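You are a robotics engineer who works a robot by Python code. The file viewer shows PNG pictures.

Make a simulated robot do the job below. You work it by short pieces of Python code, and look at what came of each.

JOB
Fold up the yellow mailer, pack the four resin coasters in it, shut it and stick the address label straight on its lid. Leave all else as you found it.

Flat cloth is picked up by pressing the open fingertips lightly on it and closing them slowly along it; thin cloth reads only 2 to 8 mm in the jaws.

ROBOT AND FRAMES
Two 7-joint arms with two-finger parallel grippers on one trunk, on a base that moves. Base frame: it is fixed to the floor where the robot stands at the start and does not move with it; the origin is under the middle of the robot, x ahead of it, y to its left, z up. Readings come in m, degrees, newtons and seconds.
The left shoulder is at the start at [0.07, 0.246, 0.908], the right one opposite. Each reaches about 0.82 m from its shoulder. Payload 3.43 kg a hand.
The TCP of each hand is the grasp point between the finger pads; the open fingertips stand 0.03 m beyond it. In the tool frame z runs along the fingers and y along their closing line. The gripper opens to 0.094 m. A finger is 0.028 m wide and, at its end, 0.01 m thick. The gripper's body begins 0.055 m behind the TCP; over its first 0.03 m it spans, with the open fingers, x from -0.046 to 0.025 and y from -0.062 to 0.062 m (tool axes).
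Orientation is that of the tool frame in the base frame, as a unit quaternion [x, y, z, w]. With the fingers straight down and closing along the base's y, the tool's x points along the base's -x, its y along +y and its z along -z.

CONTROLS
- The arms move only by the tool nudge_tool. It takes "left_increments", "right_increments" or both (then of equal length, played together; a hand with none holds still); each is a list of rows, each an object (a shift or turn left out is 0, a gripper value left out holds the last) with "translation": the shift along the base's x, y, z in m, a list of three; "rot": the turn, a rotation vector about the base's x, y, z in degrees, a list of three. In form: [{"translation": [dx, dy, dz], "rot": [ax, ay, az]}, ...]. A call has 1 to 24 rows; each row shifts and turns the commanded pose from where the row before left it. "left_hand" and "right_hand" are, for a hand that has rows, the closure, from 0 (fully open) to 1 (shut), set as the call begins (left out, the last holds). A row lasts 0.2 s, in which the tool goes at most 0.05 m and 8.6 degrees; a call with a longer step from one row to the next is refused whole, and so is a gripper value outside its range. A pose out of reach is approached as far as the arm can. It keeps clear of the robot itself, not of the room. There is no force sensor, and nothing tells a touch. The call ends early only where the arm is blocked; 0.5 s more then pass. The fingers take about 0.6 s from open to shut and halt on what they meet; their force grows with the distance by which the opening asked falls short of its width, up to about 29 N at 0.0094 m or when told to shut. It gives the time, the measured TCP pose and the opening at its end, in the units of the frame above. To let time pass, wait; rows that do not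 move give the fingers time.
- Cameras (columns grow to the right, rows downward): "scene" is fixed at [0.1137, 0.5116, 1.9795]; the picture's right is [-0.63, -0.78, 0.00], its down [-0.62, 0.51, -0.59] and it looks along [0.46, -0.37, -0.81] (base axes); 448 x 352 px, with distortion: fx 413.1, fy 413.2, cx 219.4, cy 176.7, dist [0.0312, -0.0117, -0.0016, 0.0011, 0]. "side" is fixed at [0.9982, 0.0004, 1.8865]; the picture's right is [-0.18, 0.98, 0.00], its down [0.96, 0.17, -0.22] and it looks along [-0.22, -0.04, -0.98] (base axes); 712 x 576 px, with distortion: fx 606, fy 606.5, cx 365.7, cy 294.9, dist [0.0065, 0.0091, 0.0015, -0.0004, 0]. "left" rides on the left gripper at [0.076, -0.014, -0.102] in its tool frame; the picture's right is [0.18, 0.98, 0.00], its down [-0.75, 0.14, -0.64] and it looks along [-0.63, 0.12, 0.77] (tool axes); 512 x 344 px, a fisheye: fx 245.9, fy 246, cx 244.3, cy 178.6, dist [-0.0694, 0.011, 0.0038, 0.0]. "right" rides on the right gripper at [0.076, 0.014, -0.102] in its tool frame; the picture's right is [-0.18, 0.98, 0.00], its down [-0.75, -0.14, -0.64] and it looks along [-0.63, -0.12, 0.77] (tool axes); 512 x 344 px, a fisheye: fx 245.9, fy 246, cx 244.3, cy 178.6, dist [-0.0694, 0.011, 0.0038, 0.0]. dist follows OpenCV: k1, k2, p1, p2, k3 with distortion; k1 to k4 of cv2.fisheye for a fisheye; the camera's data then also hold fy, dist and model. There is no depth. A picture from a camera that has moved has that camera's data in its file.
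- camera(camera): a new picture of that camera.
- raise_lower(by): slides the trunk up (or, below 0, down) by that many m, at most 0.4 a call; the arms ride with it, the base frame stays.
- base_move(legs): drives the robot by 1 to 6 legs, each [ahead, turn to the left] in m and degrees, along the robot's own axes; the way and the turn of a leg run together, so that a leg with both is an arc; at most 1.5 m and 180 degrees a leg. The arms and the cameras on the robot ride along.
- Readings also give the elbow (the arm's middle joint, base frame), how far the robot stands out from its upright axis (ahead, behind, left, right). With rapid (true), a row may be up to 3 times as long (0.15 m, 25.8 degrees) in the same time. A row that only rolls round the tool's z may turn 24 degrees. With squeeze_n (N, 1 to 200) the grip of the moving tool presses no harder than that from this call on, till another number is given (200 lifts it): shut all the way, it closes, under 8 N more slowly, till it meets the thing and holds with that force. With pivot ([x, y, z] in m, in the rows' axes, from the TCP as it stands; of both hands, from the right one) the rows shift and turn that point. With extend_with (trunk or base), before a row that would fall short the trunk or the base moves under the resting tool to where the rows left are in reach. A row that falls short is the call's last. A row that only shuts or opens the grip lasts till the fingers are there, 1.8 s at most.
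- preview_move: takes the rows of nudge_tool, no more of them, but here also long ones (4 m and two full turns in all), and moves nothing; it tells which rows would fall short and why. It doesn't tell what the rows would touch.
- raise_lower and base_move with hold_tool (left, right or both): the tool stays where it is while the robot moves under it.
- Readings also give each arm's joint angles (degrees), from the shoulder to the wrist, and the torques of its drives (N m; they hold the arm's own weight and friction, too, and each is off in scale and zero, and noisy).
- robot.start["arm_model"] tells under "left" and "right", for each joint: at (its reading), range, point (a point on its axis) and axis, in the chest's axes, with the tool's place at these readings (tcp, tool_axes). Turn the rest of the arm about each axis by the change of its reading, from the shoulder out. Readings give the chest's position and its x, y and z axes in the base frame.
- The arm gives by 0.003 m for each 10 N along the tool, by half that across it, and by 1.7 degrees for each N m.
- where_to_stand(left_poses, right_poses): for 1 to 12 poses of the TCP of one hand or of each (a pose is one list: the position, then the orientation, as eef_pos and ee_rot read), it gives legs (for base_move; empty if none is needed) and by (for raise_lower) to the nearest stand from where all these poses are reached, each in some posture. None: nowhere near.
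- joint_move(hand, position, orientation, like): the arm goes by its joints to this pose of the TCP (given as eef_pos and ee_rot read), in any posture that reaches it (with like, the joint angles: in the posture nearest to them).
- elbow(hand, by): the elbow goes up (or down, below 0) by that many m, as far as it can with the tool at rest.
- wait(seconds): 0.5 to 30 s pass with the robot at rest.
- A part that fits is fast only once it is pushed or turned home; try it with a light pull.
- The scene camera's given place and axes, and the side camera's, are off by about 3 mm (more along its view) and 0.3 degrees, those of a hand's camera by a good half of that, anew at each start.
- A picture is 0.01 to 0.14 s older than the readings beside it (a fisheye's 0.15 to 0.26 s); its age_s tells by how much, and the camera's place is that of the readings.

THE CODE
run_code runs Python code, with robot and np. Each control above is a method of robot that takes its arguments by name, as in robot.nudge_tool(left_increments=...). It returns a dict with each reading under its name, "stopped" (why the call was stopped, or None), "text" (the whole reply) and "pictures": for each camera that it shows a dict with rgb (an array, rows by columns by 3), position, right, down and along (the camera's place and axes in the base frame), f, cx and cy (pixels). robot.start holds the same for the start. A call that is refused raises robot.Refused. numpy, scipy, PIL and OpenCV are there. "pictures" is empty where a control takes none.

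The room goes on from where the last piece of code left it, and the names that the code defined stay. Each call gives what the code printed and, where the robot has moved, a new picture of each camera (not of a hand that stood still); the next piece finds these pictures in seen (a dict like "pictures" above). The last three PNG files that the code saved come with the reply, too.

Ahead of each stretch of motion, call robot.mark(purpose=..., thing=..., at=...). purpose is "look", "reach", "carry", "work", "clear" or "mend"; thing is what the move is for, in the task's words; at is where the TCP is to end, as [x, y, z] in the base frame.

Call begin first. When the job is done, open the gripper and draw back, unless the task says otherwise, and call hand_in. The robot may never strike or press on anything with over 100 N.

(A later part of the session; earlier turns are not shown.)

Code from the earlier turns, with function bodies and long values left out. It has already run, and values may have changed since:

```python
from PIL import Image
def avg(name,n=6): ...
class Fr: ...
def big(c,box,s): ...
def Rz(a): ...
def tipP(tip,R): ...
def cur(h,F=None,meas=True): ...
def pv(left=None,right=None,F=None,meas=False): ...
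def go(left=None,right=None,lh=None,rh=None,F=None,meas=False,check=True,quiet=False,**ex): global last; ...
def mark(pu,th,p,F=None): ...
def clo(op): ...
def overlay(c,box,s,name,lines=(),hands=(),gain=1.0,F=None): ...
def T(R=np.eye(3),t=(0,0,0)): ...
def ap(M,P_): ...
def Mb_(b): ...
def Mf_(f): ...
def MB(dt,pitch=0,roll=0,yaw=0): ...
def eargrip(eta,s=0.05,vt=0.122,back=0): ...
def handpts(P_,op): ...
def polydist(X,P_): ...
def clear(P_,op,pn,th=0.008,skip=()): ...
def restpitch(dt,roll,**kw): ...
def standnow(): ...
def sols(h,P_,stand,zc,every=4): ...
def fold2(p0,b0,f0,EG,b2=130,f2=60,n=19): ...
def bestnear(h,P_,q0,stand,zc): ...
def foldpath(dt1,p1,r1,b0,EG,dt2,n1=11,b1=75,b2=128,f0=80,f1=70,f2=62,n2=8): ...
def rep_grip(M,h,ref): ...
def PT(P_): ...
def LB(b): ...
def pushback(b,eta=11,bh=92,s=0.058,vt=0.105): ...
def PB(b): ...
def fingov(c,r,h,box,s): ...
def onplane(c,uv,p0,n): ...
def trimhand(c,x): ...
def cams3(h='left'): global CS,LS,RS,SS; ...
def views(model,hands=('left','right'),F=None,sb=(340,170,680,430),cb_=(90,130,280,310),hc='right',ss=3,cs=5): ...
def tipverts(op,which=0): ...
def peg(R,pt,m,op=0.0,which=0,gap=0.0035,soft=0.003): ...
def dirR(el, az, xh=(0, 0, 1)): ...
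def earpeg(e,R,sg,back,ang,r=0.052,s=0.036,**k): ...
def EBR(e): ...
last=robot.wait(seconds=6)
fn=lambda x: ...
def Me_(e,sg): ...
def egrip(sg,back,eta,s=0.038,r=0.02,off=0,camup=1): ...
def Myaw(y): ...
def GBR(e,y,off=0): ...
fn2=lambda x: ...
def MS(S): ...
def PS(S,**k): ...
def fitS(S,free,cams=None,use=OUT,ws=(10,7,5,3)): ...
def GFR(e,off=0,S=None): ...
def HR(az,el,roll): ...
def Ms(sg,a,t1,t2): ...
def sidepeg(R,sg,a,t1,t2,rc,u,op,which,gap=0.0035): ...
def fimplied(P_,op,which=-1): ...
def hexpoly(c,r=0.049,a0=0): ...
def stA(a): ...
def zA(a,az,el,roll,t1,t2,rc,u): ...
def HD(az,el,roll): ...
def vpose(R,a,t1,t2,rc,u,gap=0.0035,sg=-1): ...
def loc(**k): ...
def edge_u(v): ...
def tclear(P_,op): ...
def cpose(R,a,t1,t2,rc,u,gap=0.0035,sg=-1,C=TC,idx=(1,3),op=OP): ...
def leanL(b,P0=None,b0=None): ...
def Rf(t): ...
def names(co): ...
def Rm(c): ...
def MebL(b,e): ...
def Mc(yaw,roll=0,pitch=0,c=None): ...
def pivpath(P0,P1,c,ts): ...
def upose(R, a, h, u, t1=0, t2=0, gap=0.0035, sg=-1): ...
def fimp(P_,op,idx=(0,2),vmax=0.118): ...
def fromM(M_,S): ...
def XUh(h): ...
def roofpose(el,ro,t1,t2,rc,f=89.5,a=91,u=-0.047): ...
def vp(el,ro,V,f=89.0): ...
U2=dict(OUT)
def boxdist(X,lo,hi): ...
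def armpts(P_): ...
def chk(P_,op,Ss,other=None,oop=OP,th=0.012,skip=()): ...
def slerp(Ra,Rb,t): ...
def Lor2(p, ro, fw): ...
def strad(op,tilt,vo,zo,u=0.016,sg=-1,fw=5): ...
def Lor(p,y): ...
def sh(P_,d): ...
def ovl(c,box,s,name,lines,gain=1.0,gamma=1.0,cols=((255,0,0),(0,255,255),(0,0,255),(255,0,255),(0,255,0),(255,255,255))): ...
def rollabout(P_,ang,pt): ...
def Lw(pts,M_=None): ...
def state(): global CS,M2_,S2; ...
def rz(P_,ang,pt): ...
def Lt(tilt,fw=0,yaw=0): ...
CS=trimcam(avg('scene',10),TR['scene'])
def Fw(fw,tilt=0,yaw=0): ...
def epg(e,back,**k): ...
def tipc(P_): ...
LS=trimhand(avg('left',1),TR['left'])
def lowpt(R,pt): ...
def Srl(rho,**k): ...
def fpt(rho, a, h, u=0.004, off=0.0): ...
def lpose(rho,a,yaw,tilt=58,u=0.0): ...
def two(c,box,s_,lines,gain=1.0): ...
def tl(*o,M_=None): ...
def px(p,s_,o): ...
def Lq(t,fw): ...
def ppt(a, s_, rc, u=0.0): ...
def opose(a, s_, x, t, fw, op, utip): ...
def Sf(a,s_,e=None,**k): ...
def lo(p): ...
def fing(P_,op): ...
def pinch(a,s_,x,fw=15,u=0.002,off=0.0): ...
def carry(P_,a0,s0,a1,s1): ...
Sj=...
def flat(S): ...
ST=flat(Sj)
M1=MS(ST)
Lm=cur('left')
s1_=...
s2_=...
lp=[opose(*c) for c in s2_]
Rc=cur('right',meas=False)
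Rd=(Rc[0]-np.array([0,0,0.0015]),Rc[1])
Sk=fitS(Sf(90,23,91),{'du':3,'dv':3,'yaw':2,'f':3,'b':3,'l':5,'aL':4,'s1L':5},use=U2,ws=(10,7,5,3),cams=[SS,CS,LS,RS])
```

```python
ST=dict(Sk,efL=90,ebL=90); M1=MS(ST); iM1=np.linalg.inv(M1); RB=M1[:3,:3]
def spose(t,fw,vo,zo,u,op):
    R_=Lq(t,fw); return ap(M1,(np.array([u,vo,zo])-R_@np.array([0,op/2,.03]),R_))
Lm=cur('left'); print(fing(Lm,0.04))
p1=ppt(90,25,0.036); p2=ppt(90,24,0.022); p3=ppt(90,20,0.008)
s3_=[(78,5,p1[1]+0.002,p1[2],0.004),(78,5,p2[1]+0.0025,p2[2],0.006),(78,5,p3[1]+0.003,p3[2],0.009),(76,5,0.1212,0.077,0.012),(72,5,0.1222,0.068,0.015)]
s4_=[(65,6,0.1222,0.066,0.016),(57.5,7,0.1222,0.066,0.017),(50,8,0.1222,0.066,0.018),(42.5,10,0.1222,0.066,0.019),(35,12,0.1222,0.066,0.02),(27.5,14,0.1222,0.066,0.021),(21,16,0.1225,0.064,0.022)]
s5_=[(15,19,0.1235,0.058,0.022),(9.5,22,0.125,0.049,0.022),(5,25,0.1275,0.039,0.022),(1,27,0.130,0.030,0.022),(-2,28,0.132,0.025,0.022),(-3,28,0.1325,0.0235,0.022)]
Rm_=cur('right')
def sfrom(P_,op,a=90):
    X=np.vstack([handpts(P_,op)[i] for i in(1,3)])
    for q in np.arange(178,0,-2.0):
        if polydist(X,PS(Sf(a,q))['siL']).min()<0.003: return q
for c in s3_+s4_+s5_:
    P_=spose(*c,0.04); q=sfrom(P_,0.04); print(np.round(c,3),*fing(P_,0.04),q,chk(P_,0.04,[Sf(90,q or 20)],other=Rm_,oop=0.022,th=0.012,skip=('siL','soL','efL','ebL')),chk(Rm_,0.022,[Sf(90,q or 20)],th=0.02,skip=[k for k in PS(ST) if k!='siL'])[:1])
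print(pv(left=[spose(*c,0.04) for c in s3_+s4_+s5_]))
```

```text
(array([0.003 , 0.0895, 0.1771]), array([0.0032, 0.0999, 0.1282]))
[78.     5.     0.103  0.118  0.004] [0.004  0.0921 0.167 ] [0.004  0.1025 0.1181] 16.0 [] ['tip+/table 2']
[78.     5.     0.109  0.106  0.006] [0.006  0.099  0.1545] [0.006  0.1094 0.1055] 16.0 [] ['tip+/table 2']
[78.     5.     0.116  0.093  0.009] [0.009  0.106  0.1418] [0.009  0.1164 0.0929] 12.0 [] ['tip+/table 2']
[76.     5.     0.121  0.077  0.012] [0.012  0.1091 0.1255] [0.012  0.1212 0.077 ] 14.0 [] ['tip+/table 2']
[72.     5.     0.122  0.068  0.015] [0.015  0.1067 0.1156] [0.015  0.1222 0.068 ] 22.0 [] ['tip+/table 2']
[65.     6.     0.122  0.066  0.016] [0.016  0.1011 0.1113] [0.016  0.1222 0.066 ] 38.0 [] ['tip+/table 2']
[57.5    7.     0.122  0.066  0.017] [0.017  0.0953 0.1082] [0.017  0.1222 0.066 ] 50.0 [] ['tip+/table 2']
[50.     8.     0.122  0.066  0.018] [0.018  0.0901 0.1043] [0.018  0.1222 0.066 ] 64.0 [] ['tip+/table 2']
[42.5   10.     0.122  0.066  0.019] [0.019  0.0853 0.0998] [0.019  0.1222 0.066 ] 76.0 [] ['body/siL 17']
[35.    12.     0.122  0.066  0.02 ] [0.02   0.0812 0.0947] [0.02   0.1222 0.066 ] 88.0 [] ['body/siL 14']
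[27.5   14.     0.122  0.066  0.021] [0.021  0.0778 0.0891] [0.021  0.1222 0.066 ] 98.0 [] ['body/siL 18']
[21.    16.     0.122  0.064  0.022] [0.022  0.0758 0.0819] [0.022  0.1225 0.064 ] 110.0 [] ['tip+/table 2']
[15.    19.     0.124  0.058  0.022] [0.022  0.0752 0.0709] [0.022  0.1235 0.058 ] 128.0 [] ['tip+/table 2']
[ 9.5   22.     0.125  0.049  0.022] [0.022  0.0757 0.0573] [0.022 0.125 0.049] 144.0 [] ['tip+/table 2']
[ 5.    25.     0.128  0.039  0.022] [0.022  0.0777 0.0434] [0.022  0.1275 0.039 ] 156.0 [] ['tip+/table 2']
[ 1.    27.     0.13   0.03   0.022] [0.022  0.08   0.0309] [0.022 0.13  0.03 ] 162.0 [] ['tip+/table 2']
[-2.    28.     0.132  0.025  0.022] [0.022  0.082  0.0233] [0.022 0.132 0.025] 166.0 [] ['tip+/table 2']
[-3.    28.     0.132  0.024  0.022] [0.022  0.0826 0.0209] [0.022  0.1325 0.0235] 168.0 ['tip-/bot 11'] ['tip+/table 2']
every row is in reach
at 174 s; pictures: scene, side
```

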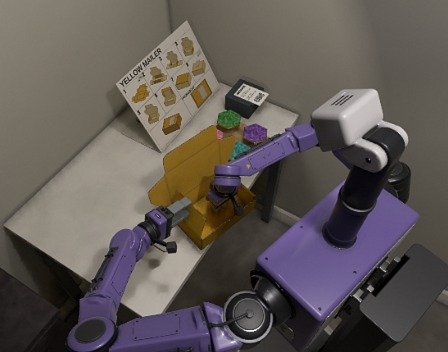

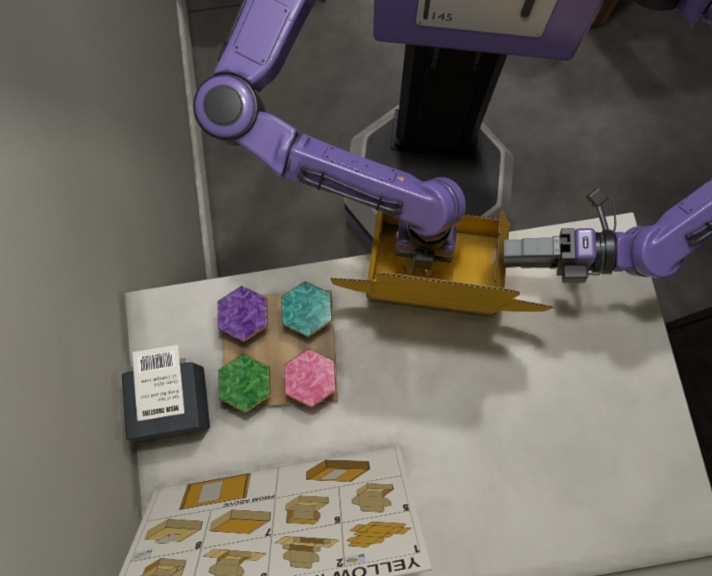

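```python
lp=[spose(*c,0.04) for c in s3_+s4_]
mark('work','left inner wall of the mailer',lp[-1][0])
go(left=lp)
print(last['right_joint torques'],last['left_joint torques'])
cams3()
Sl=fitS(Sf(89,108,90),{'du':3,'dv':3,'yaw':2,'f':3,'b':3,'l':5,'aL':4,'s1L':8,'s2L':8},use=U2,ws=(10,7,5,3),cams=[SS,CS,LS,RS])
overlay(RS,(0,0,512,344),2,'b.png',list(PS(Sl).values())); overlay(LS,(0,0,512,344),2,'c.png',list(PS(Sl).values())); overlay(SS,(340,170,700,400),3,'a.png',list(PS(Sl).values()),('left','right'))
```

```text
t 176.8 stopped None
left box [-0.0173 -0.0229  0.0984] z [ 0.21 -0.39 -0.9 ] x [-0.96  0.07 -0.26] open 0.0409 [139.0, 9.7, 18.3, 119.6, 0.3, -4.6, 8.8]
right box [-0.0545 -0.1596  0.0347] z [ 0.17 -0.03 -0.98] x [-0.97  0.18 -0.18] open 0.0223 [70.9, 28.6, 88.7, 105.1, 30.9, 99.1, -130.4]
base [0.2269, 0.0561, 3.6] chest z 1.1516
 err left [-0.7 -0.2  0.3] [-0.1 -0.3 -0.1]
[10.9, 0.38, 3.56, 1.12, -0.08, -0.36, 0.1] [13.36, 2.02, -0.04, -1.69, 0.19, 0.31, 0.03]
{'du': -49.4, 'dv': -119.9, 'yaw': -10.4, 'f': 85.6, 'b': 84.0, 'l': 0.4, 'aL': 90.0, 's1L': 49.8, 's2L': 51.0} [99, 71, 14, 14] 0.52
at 177 s; pictures: scene, left, side, b.png, c.png, a.png
```

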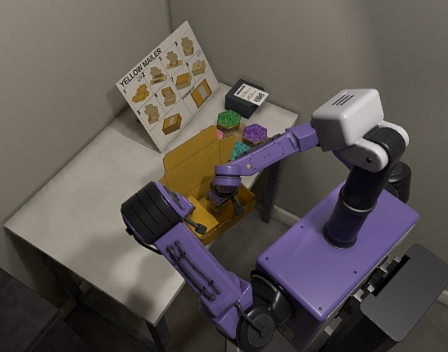

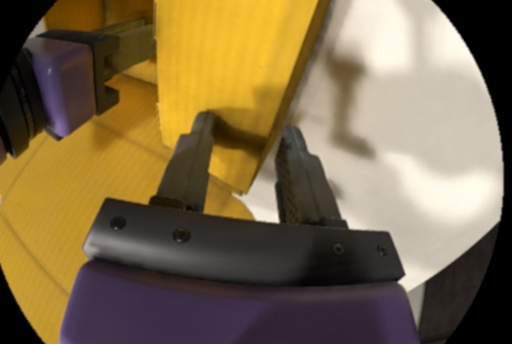

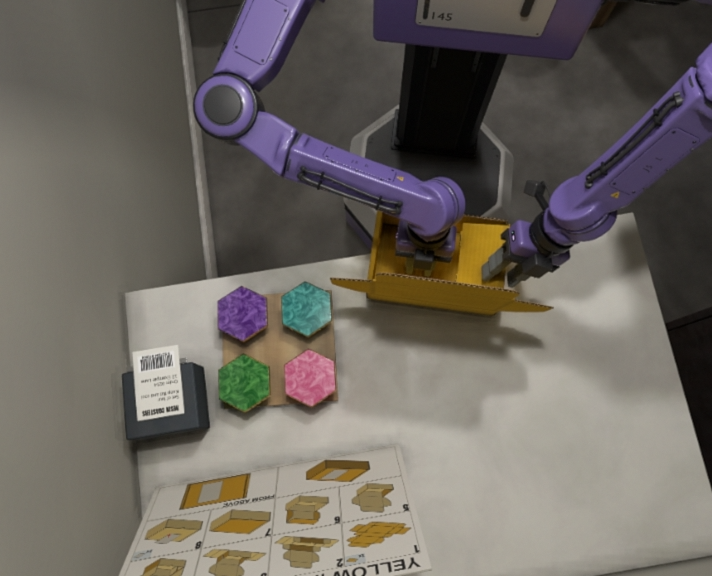

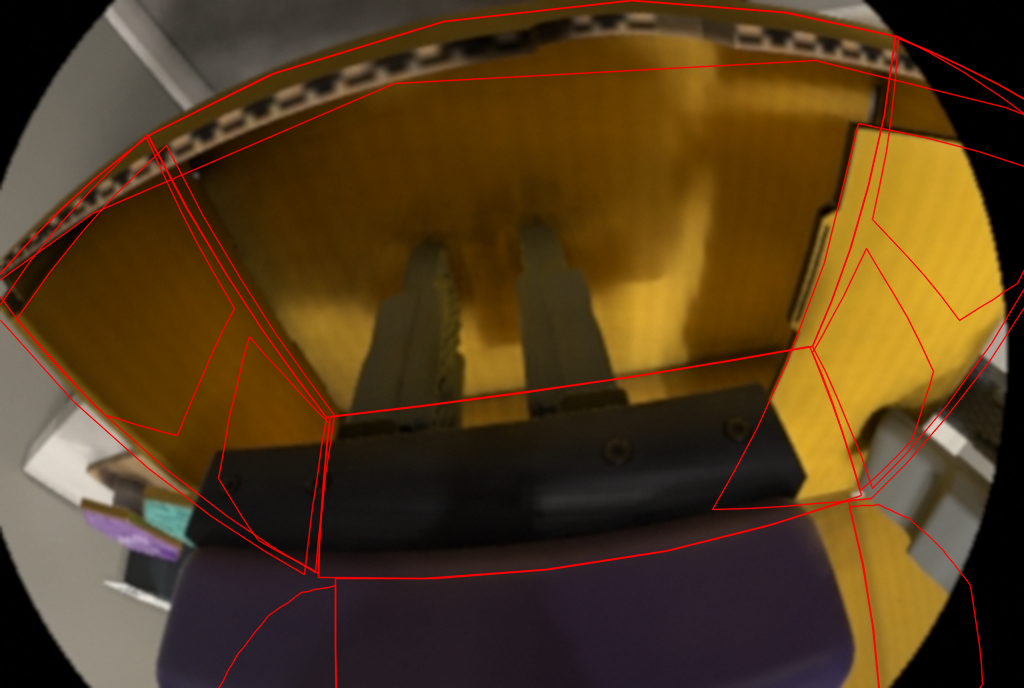

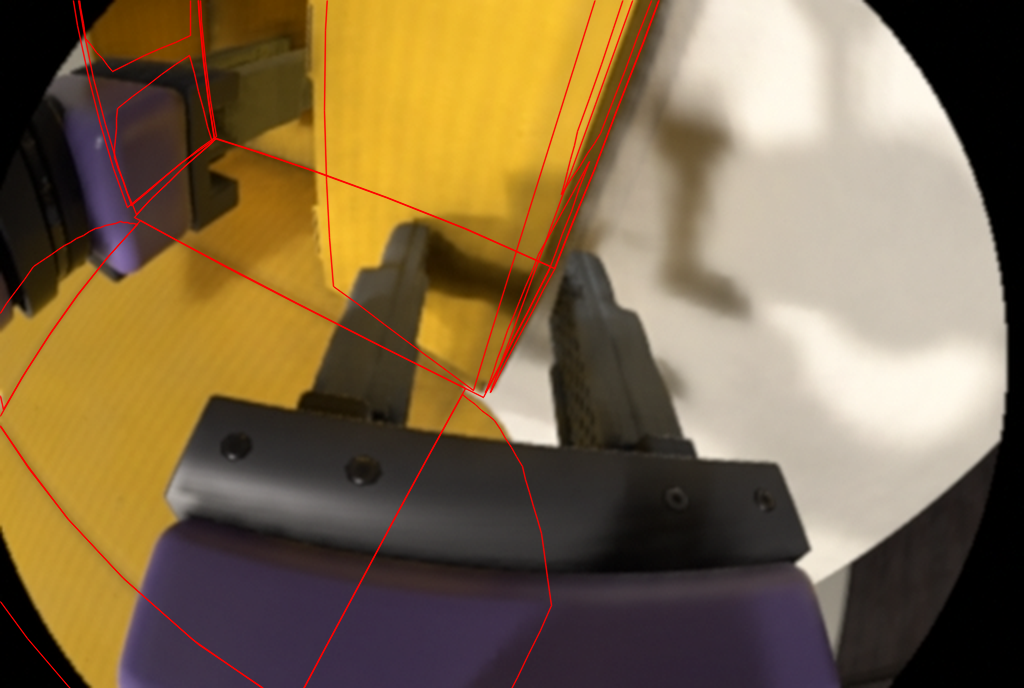

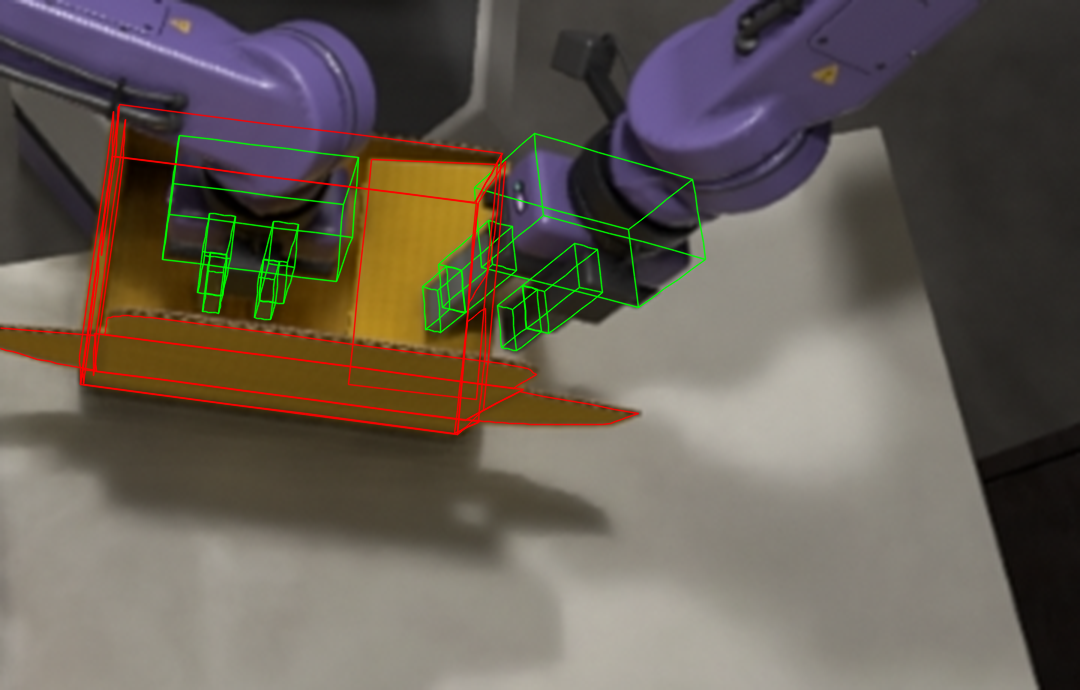

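```python
lp=[spose(*c,0.04) for c in s5_]
mark('work','left inner wall of the mailer',lp[-1][0])
go(left=lp)
print(last['right_joint torques'],last['left_joint torques'],last['left_elbow'])
cams3()
Sl=fitS(Sf(84,160,88),{'du':3,'dv':3,'yaw':2,'f':3,'b':3,'l':5,'aL':6,'s1L':8,'s2L':8},use=U2,ws=(10,7,5,3),cams=[SS,CS,LS,RS])
overlay(RS,(0,0,512,344),2,'b.png',list(PS(Sl).values())); overlay(LS,(0,0,512,344),2,'c.png',list(PS(Sl).values())); overlay(SS,(340,170,700,400),3,'a.png',list(PS(Sl).values()),('left','right'))
```

```text
t 179.6 stopped None
left box [-0.0253 -0.0252  0.0513] z [ 0.47 -0.04 -0.88] x [-0.86  0.18 -0.47] open 0.0408 [131.9, -5.2, 25.0, 119.8, 53.2, 33.0, -57.6]
right box [-0.0545 -0.1597  0.0347] z [ 0.17 -0.03 -0.98] x [-0.97  0.18 -0.17] open 0.0223 [70.8, 28.5, 88.6, 105.1, 30.9, 99.0, -130.4]
base [0.227, 0.0561, 3.6] chest z 1.1524
 err left [-2.4 -0.6  2.4] [-0.3 -0.  -0.2]
[10.15, 0.21, 3.84, 0.47, -0.43, -0.31, 0.16] [12.72, 3.3, -1.17, -0.13, 0.25, 0.36, 0.12] [0.514, 0.2793, 1.3258]
{'du': -49.8, 'dv': -120.0, 'yaw': -10.4, 'f': 86.0, 'b': 83.9, 'l': 1.0, 'aL': 74.9, 's1L': 82.5, 's2L': 92.9} [91, 63, 2, 14] 0.51
at 180 s; pictures: scene, left, side, b.png, c.png, a.png
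```

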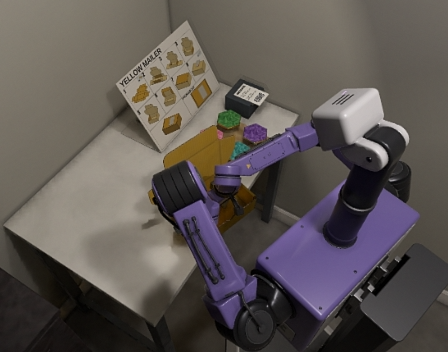

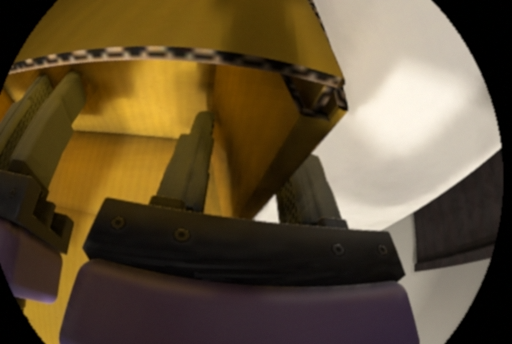

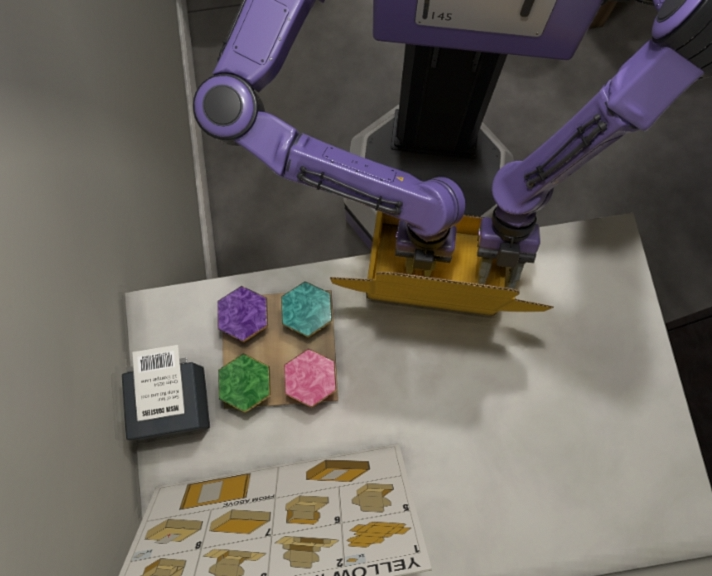

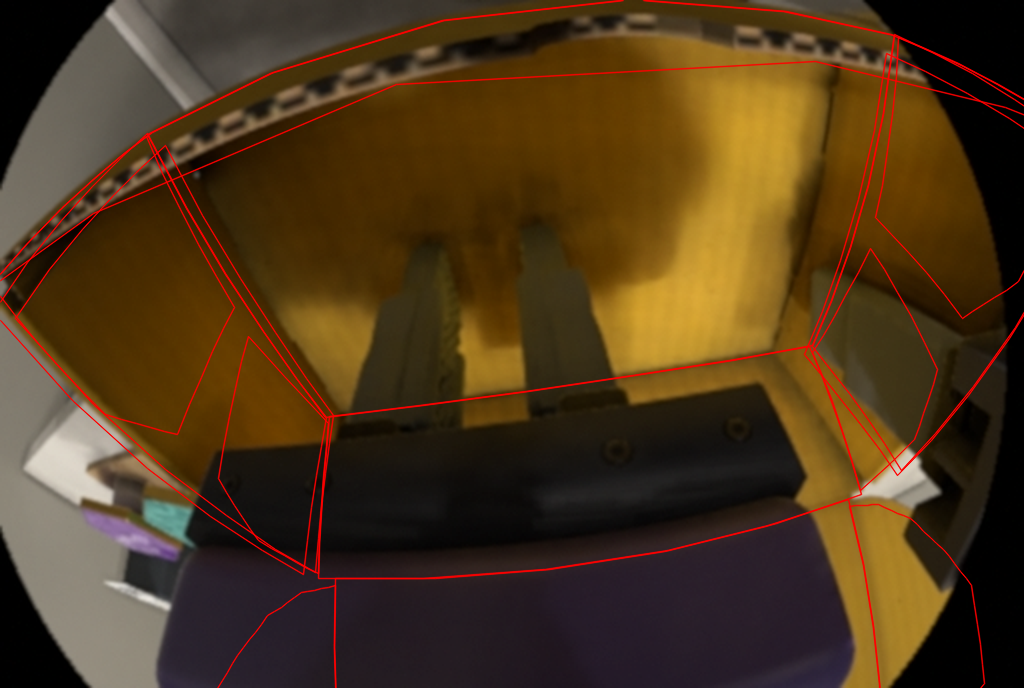

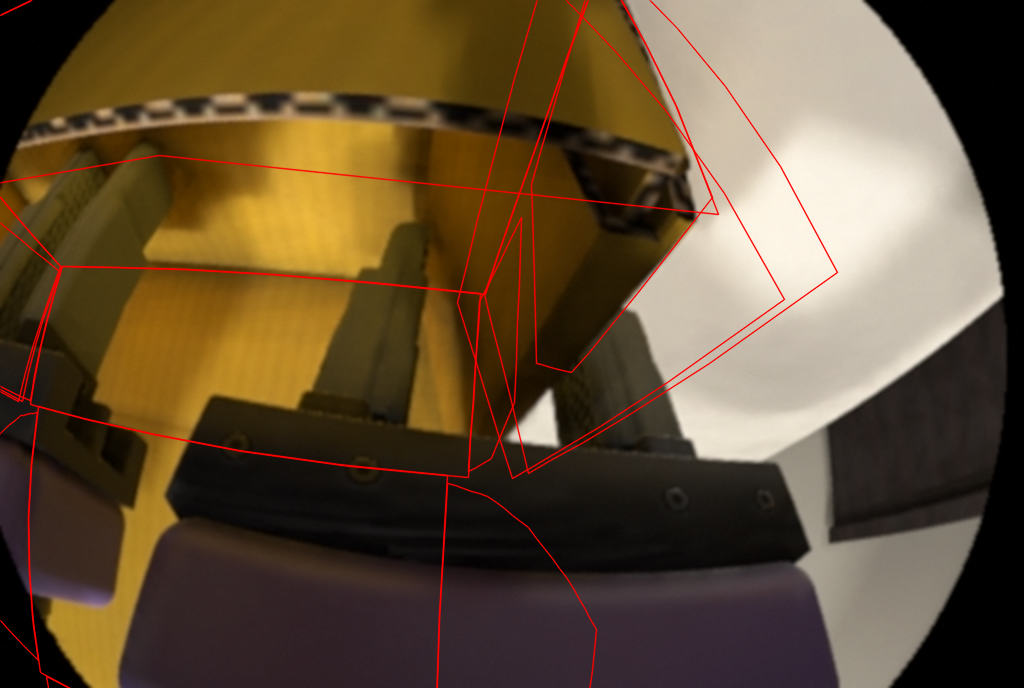

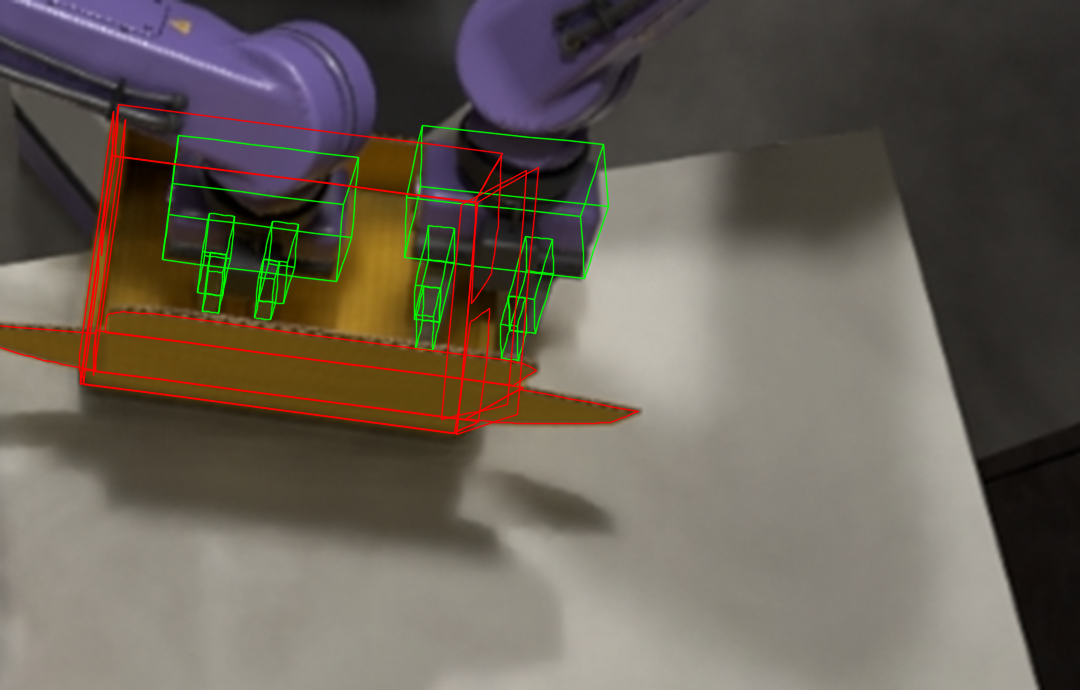

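```python
def cpz(t,fw,v,z,u=0.022): return ap(M1,tipP([u,v,z],Lq(t,fw)))
print(lo(tipc(cur('left'))).round(4),lo(tipc(cur('left',meas=False))).round(4))
lp=[cpz(-2,29,0.1125,0.0228),cpz(-0.8,30,0.1125,0.0232),cpz(0,30,0.1125,0.0235),cpz(0,30,0.1125,0.0235)]
mark('work','left inner wall of the mailer',lp[-1][0])
go(left=lp,lh=1.0,squeeze_n=29)
print(last['right_joint torques'],last['left_joint torques'])
cams3()
Image.fromarray(np.clip(big(RS,(280,0,512,280),4)*1.3,0,255).astype(np.uint8)).save('b.png'); Image.fromarray(np.clip(big(LS,(100,0,400,260),4)*1.5,0,255).astype(np.uint8)).save('c.png')
```

```text
[0.0198 0.1114 0.0249] [0.022  0.1125 0.0225]
t 180.5 stopped None
left box [-0.0238 -0.0234  0.051 ] z [ 0.48 -0.08 -0.87] x [-0.86  0.16 -0.49] open 0.0126 [131.2, -2.1, 25.0, 121.2, 46.4, 34.2, -53.3]
right box [-0.0551 -0.1607  0.0346] z [ 0.17 -0.03 -0.98] x [-0.97  0.18 -0.17] open 0.0226 [70.9, 28.6, 88.6, 105.1, 30.9, 99.1, -130.5]
base [0.227, 0.0561, 3.6] chest z 1.1524
 err left [-0.2 -0.3  1.5] [ 0.4  0.9 -0. ]
[10.75, -0.44, 3.89, 0.83, -0.28, -0.63, 0.1] [10.47, 2.67, 0.99, 1.05, 0.15, -0.17, 0.08]
at 181 s; pictures: scene, left, side, b.png, c.png
```

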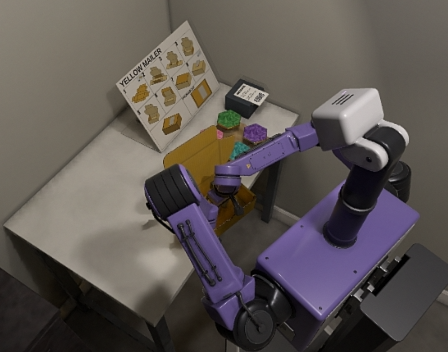

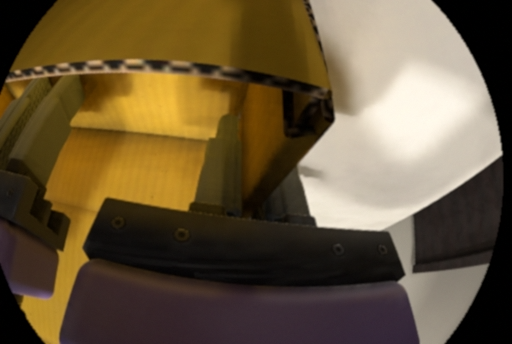

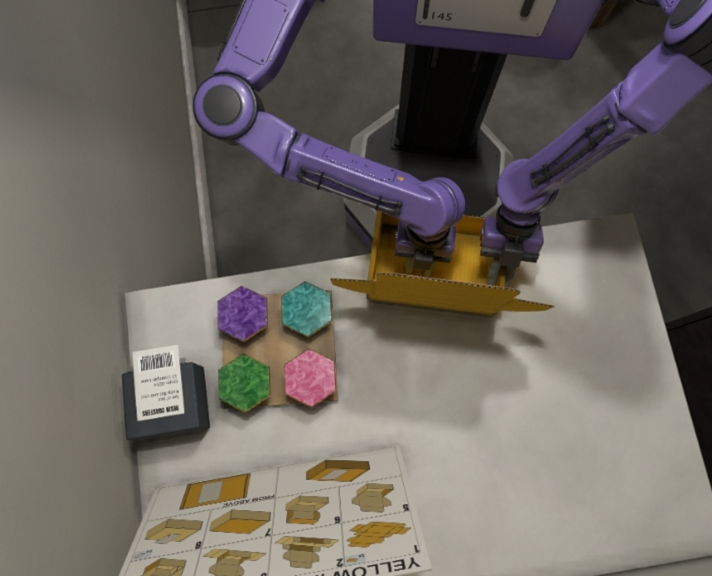

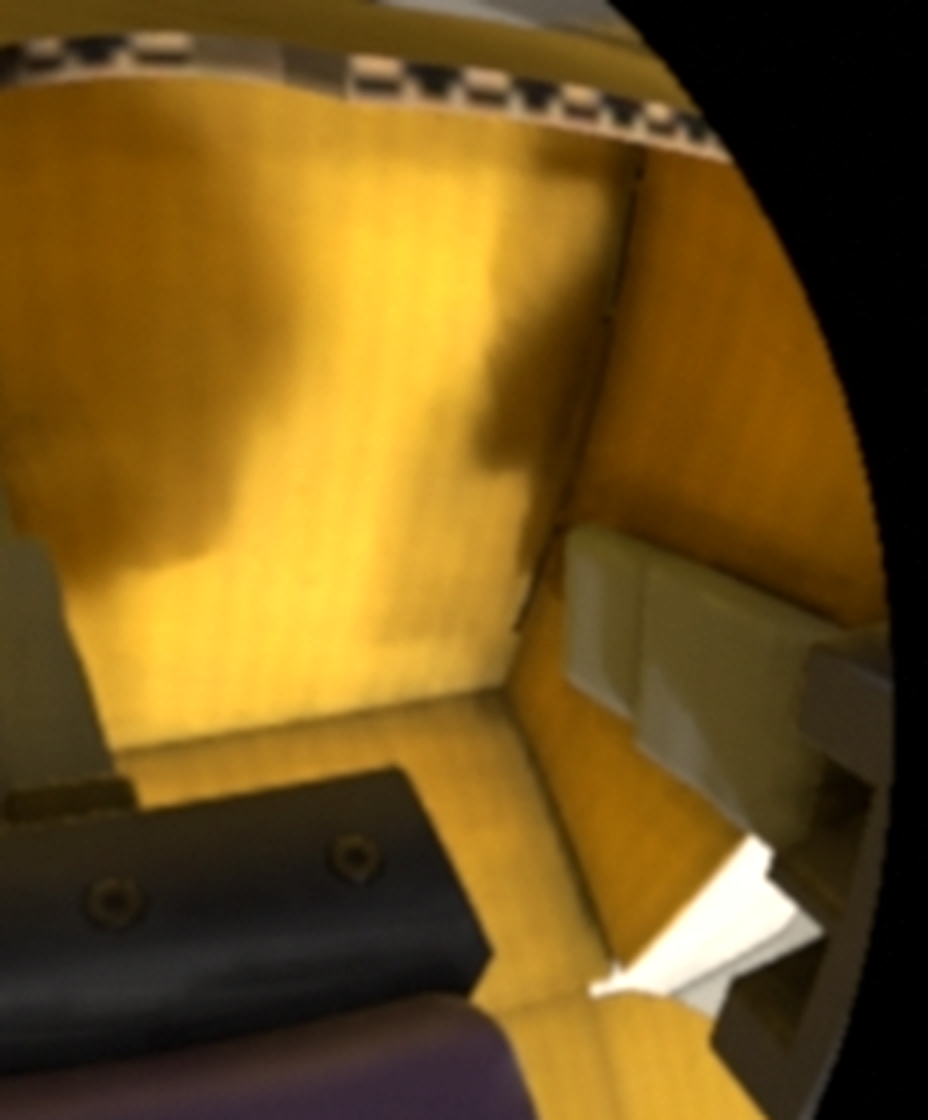

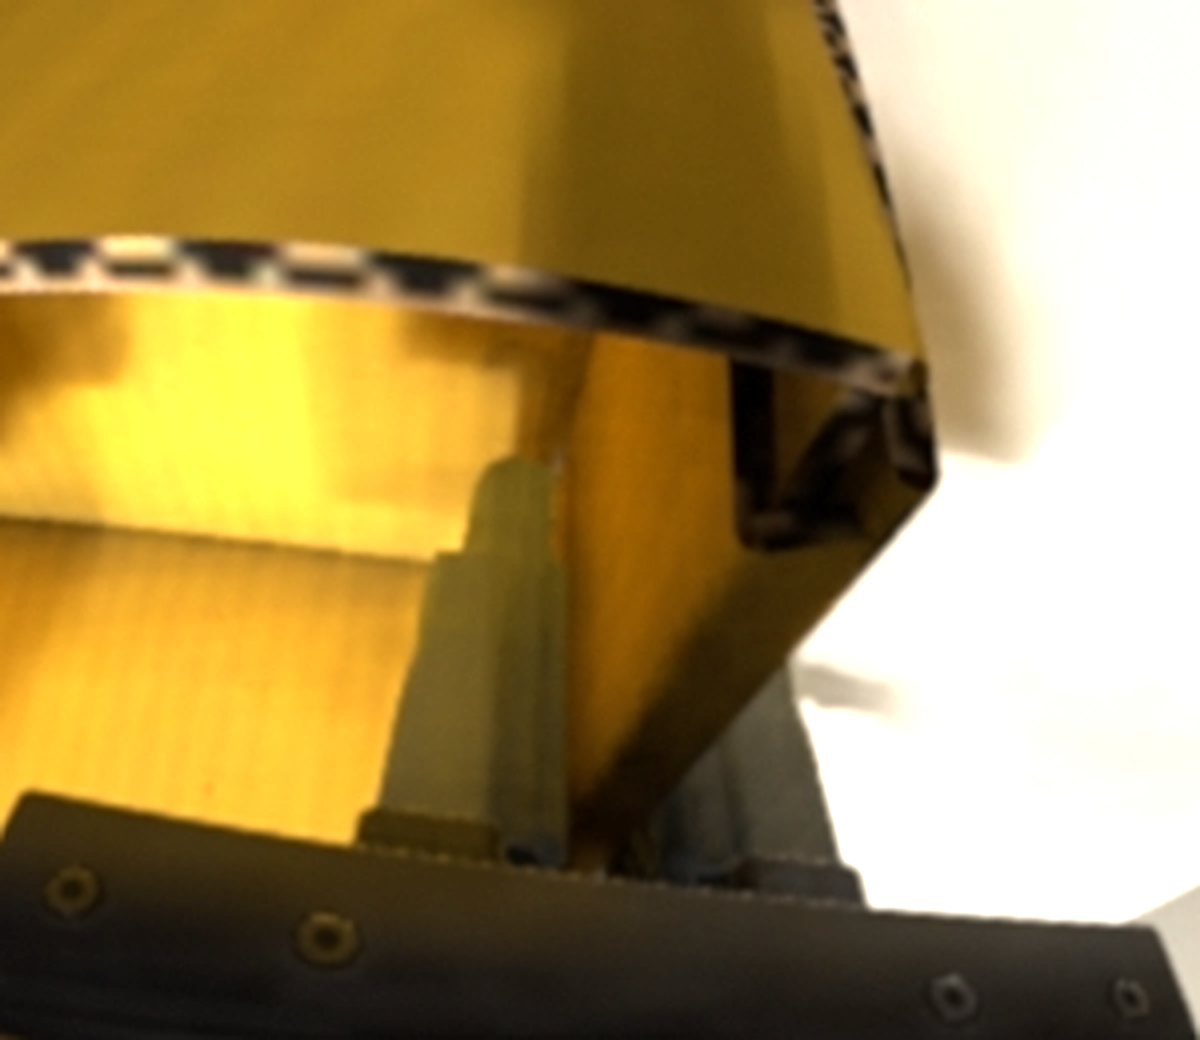

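```python
lp=[cpz(0,30,0.1125,0.0235),cpz(-0.5,30.5,0.1125,0.020),cpz(-1,31,0.1125,0.017),cpz(-1,31,0.1125,0.0145)]
go(left=lp,lh=1.0,squeeze_n=5)
print(lo(tipc(cur('left'))).round(4),last['right_joint torques'],last['left_joint torques'])
cams3()
Image.fromarray(np.clip(big(RS,(280,0,512,280),4)*1.3,0,255).astype(np.uint8)).save('b.png'); Image.fromarray(np.clip(big(LS,(100,0,400,260),4)*1.5,0,255).astype(np.uint8)).save('c.png')
```

```text
t 181.6 stopped None
left box [-0.025  -0.0223  0.0433] z [ 0.51 -0.08 -0.86] x [-0.85  0.15 -0.51] open 0.0143 [129.2, -2.4, 25.1, 121.1, 41.4, 37.6, -50.6]
right box [-0.0551 -0.1607  0.0347] z [ 0.17 -0.03 -0.98] x [-0.97  0.18 -0.17] open 0.0226 [70.9, 28.6, 88.6, 105.1, 30.8, 99.0, -130.4]
base [0.2269, 0.0561, 3.6] chest z 1.1525
 err left [-0.9  1.2  3.1] [-0.4  0.3  0.1]
[0.0208 0.1134 0.0175] [9.65, -0.84, 4.65, 0.81, -0.19, -0.64, 0.18] [8.79, 1.94, 0.01, 1.29, 0.42, -0.42, 0.04]
at 182 s; pictures: scene, left, side, b.png, c.png
```

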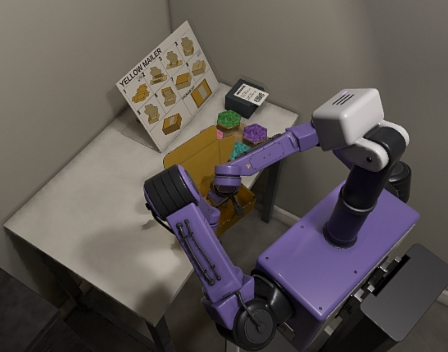

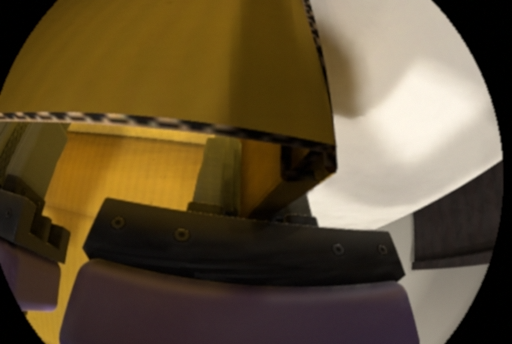

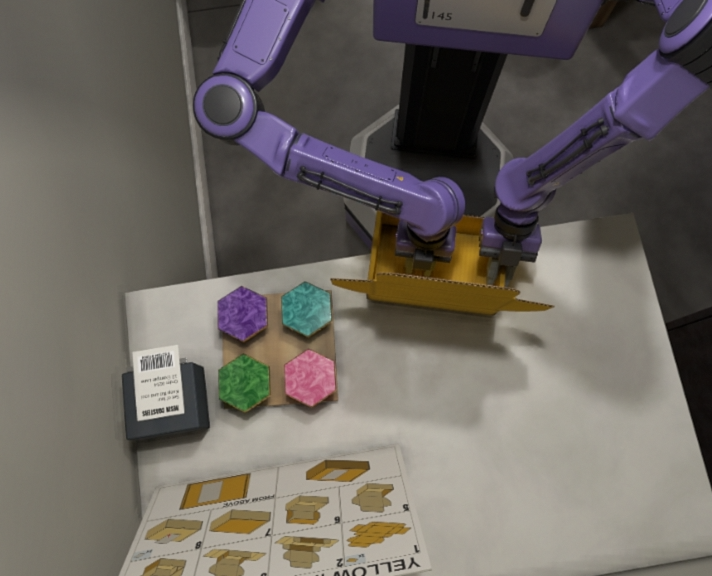

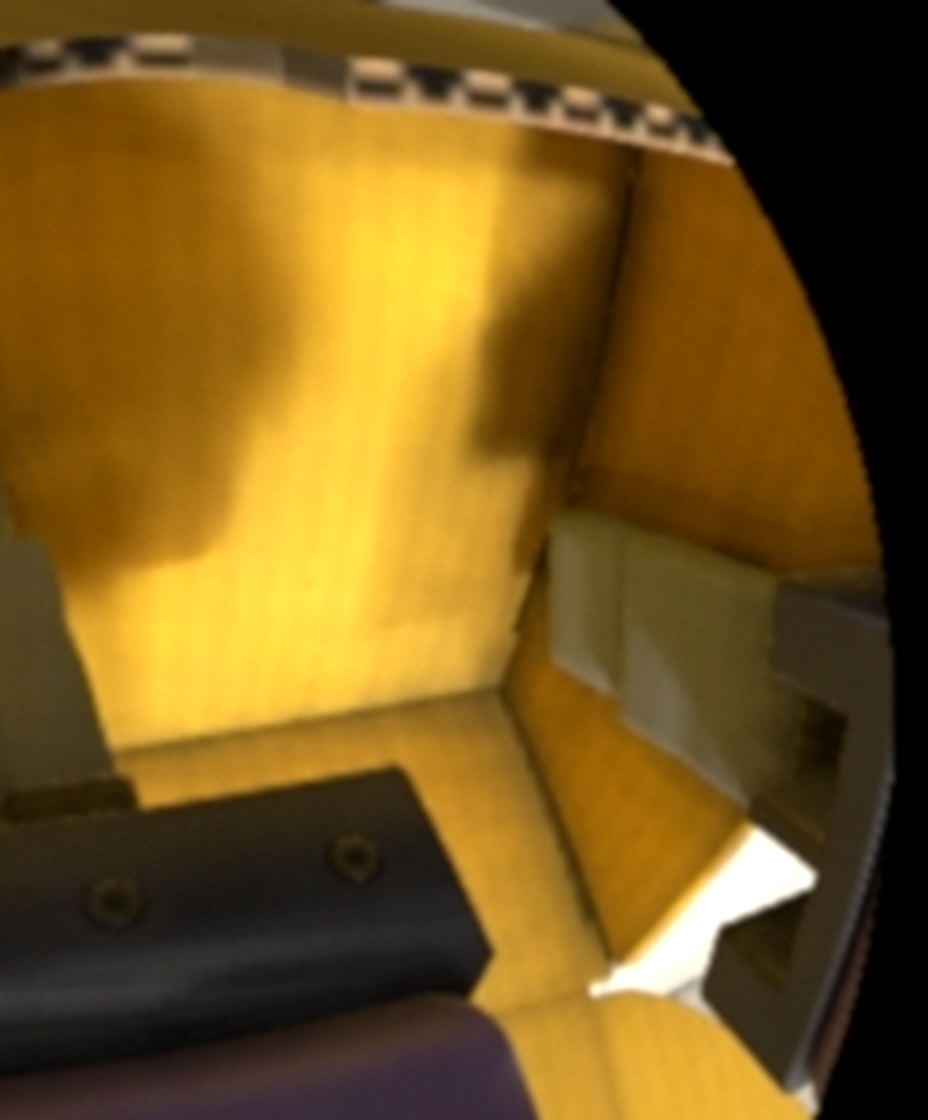

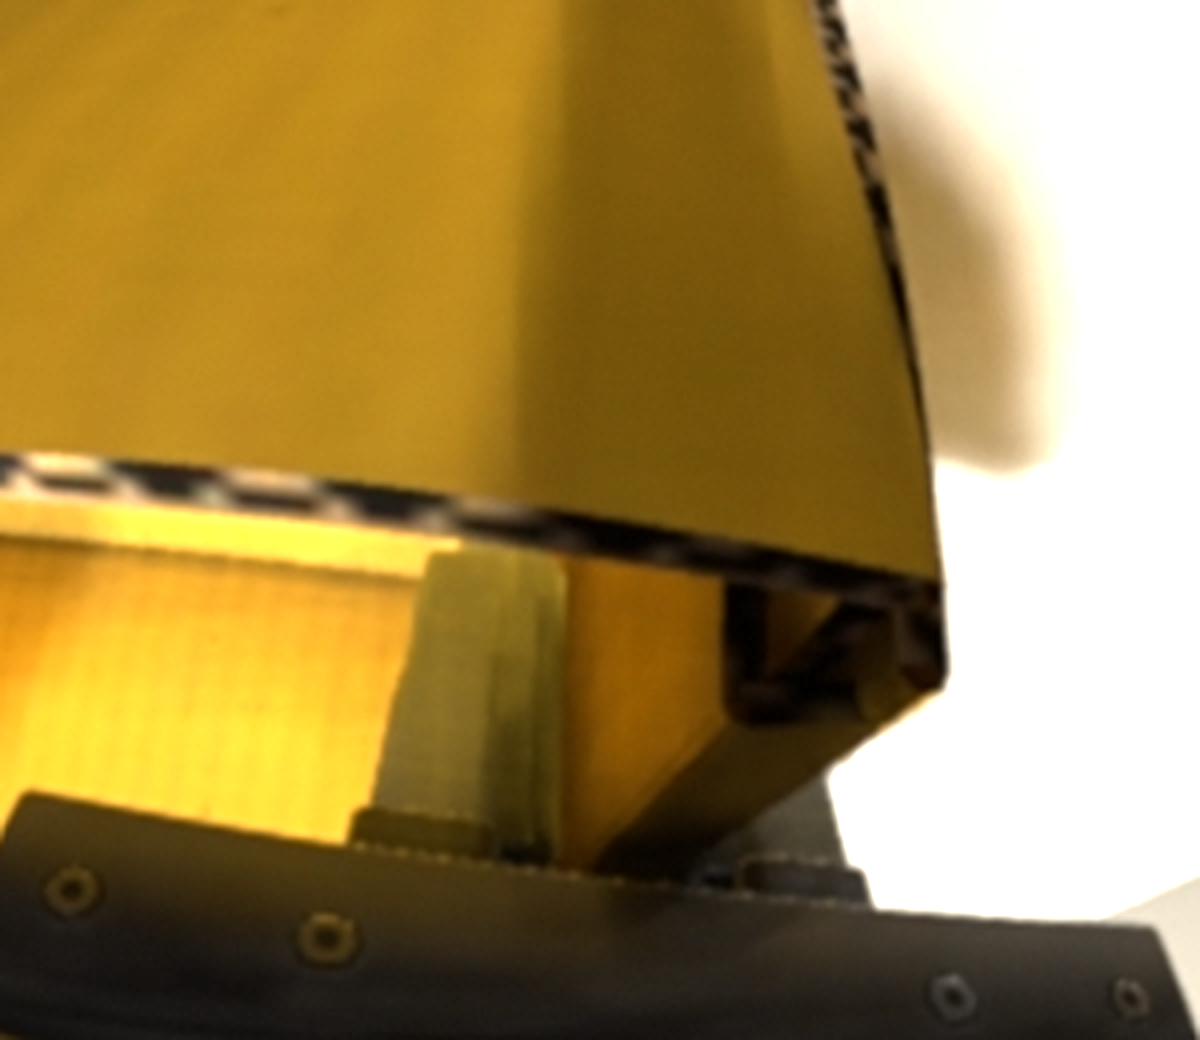

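```python
go(left=[cpz(-1,31,0.1125,0.0122),cpz(-1,31,0.1125,0.0102)],quiet=True)
print(lo(tipc(cur('left'))).round(4),last['left_opening'],last['left_joint torques'])
l1=avg('left',2); r1=avg('right',2)
go(left=[cpz(-1,31,0.1125,0.0102)],lh=1.0,squeeze_n=29)
print(lo(tipc(cur('left'))).round(4),last['right_joint torques'],last['left_joint torques'])
cams3()
def sbs(cs,box,s_,g=1.3): return np.hstack([np.clip(big(c,box,s_)*g,0,255).astype(np.uint8) for c in cs])
Image.fromarray(sbs([r1,RS],(380,20,512,260),5)).save('b.png'); Image.fromarray(sbs([l1,LS],(220,110,360,240),5,1.8)).save('c.png')
```

```text
[0.0205 0.113  0.0166] 0.0141 [7.03, 1.73, -0.6, 1.35, 0.47, -0.44, 0.02]
t 182.6 stopped None
left box [-0.0253 -0.0226  0.0422] z [ 0.5  -0.08 -0.86] x [-0.85  0.15 -0.5 ] open 0.0132 [128.9, -2.5, 25.0, 120.7, 42.2, 36.9, -51.0]
right box [-0.0552 -0.1607  0.0347] z [ 0.17 -0.03 -0.98] x [-0.97  0.18 -0.18] open 0.0226 [70.8, 28.6, 88.6, 105.0, 30.7, 98.9, -130.4]
base [0.227, 0.0561, 3.6] chest z 1.1526
 err left [-1.2  0.9  6.3] [-0.3  0.8  0.2]
[0.0204 0.113  0.0163] [10.16, -0.2, 3.87, 1.65, 0.11, -0.32, 0.1] [6.79, 1.83, -0.65, 1.84, 0.56, -0.65, -0.01]
at 183 s; pictures: scene, side, b.png, c.png
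```

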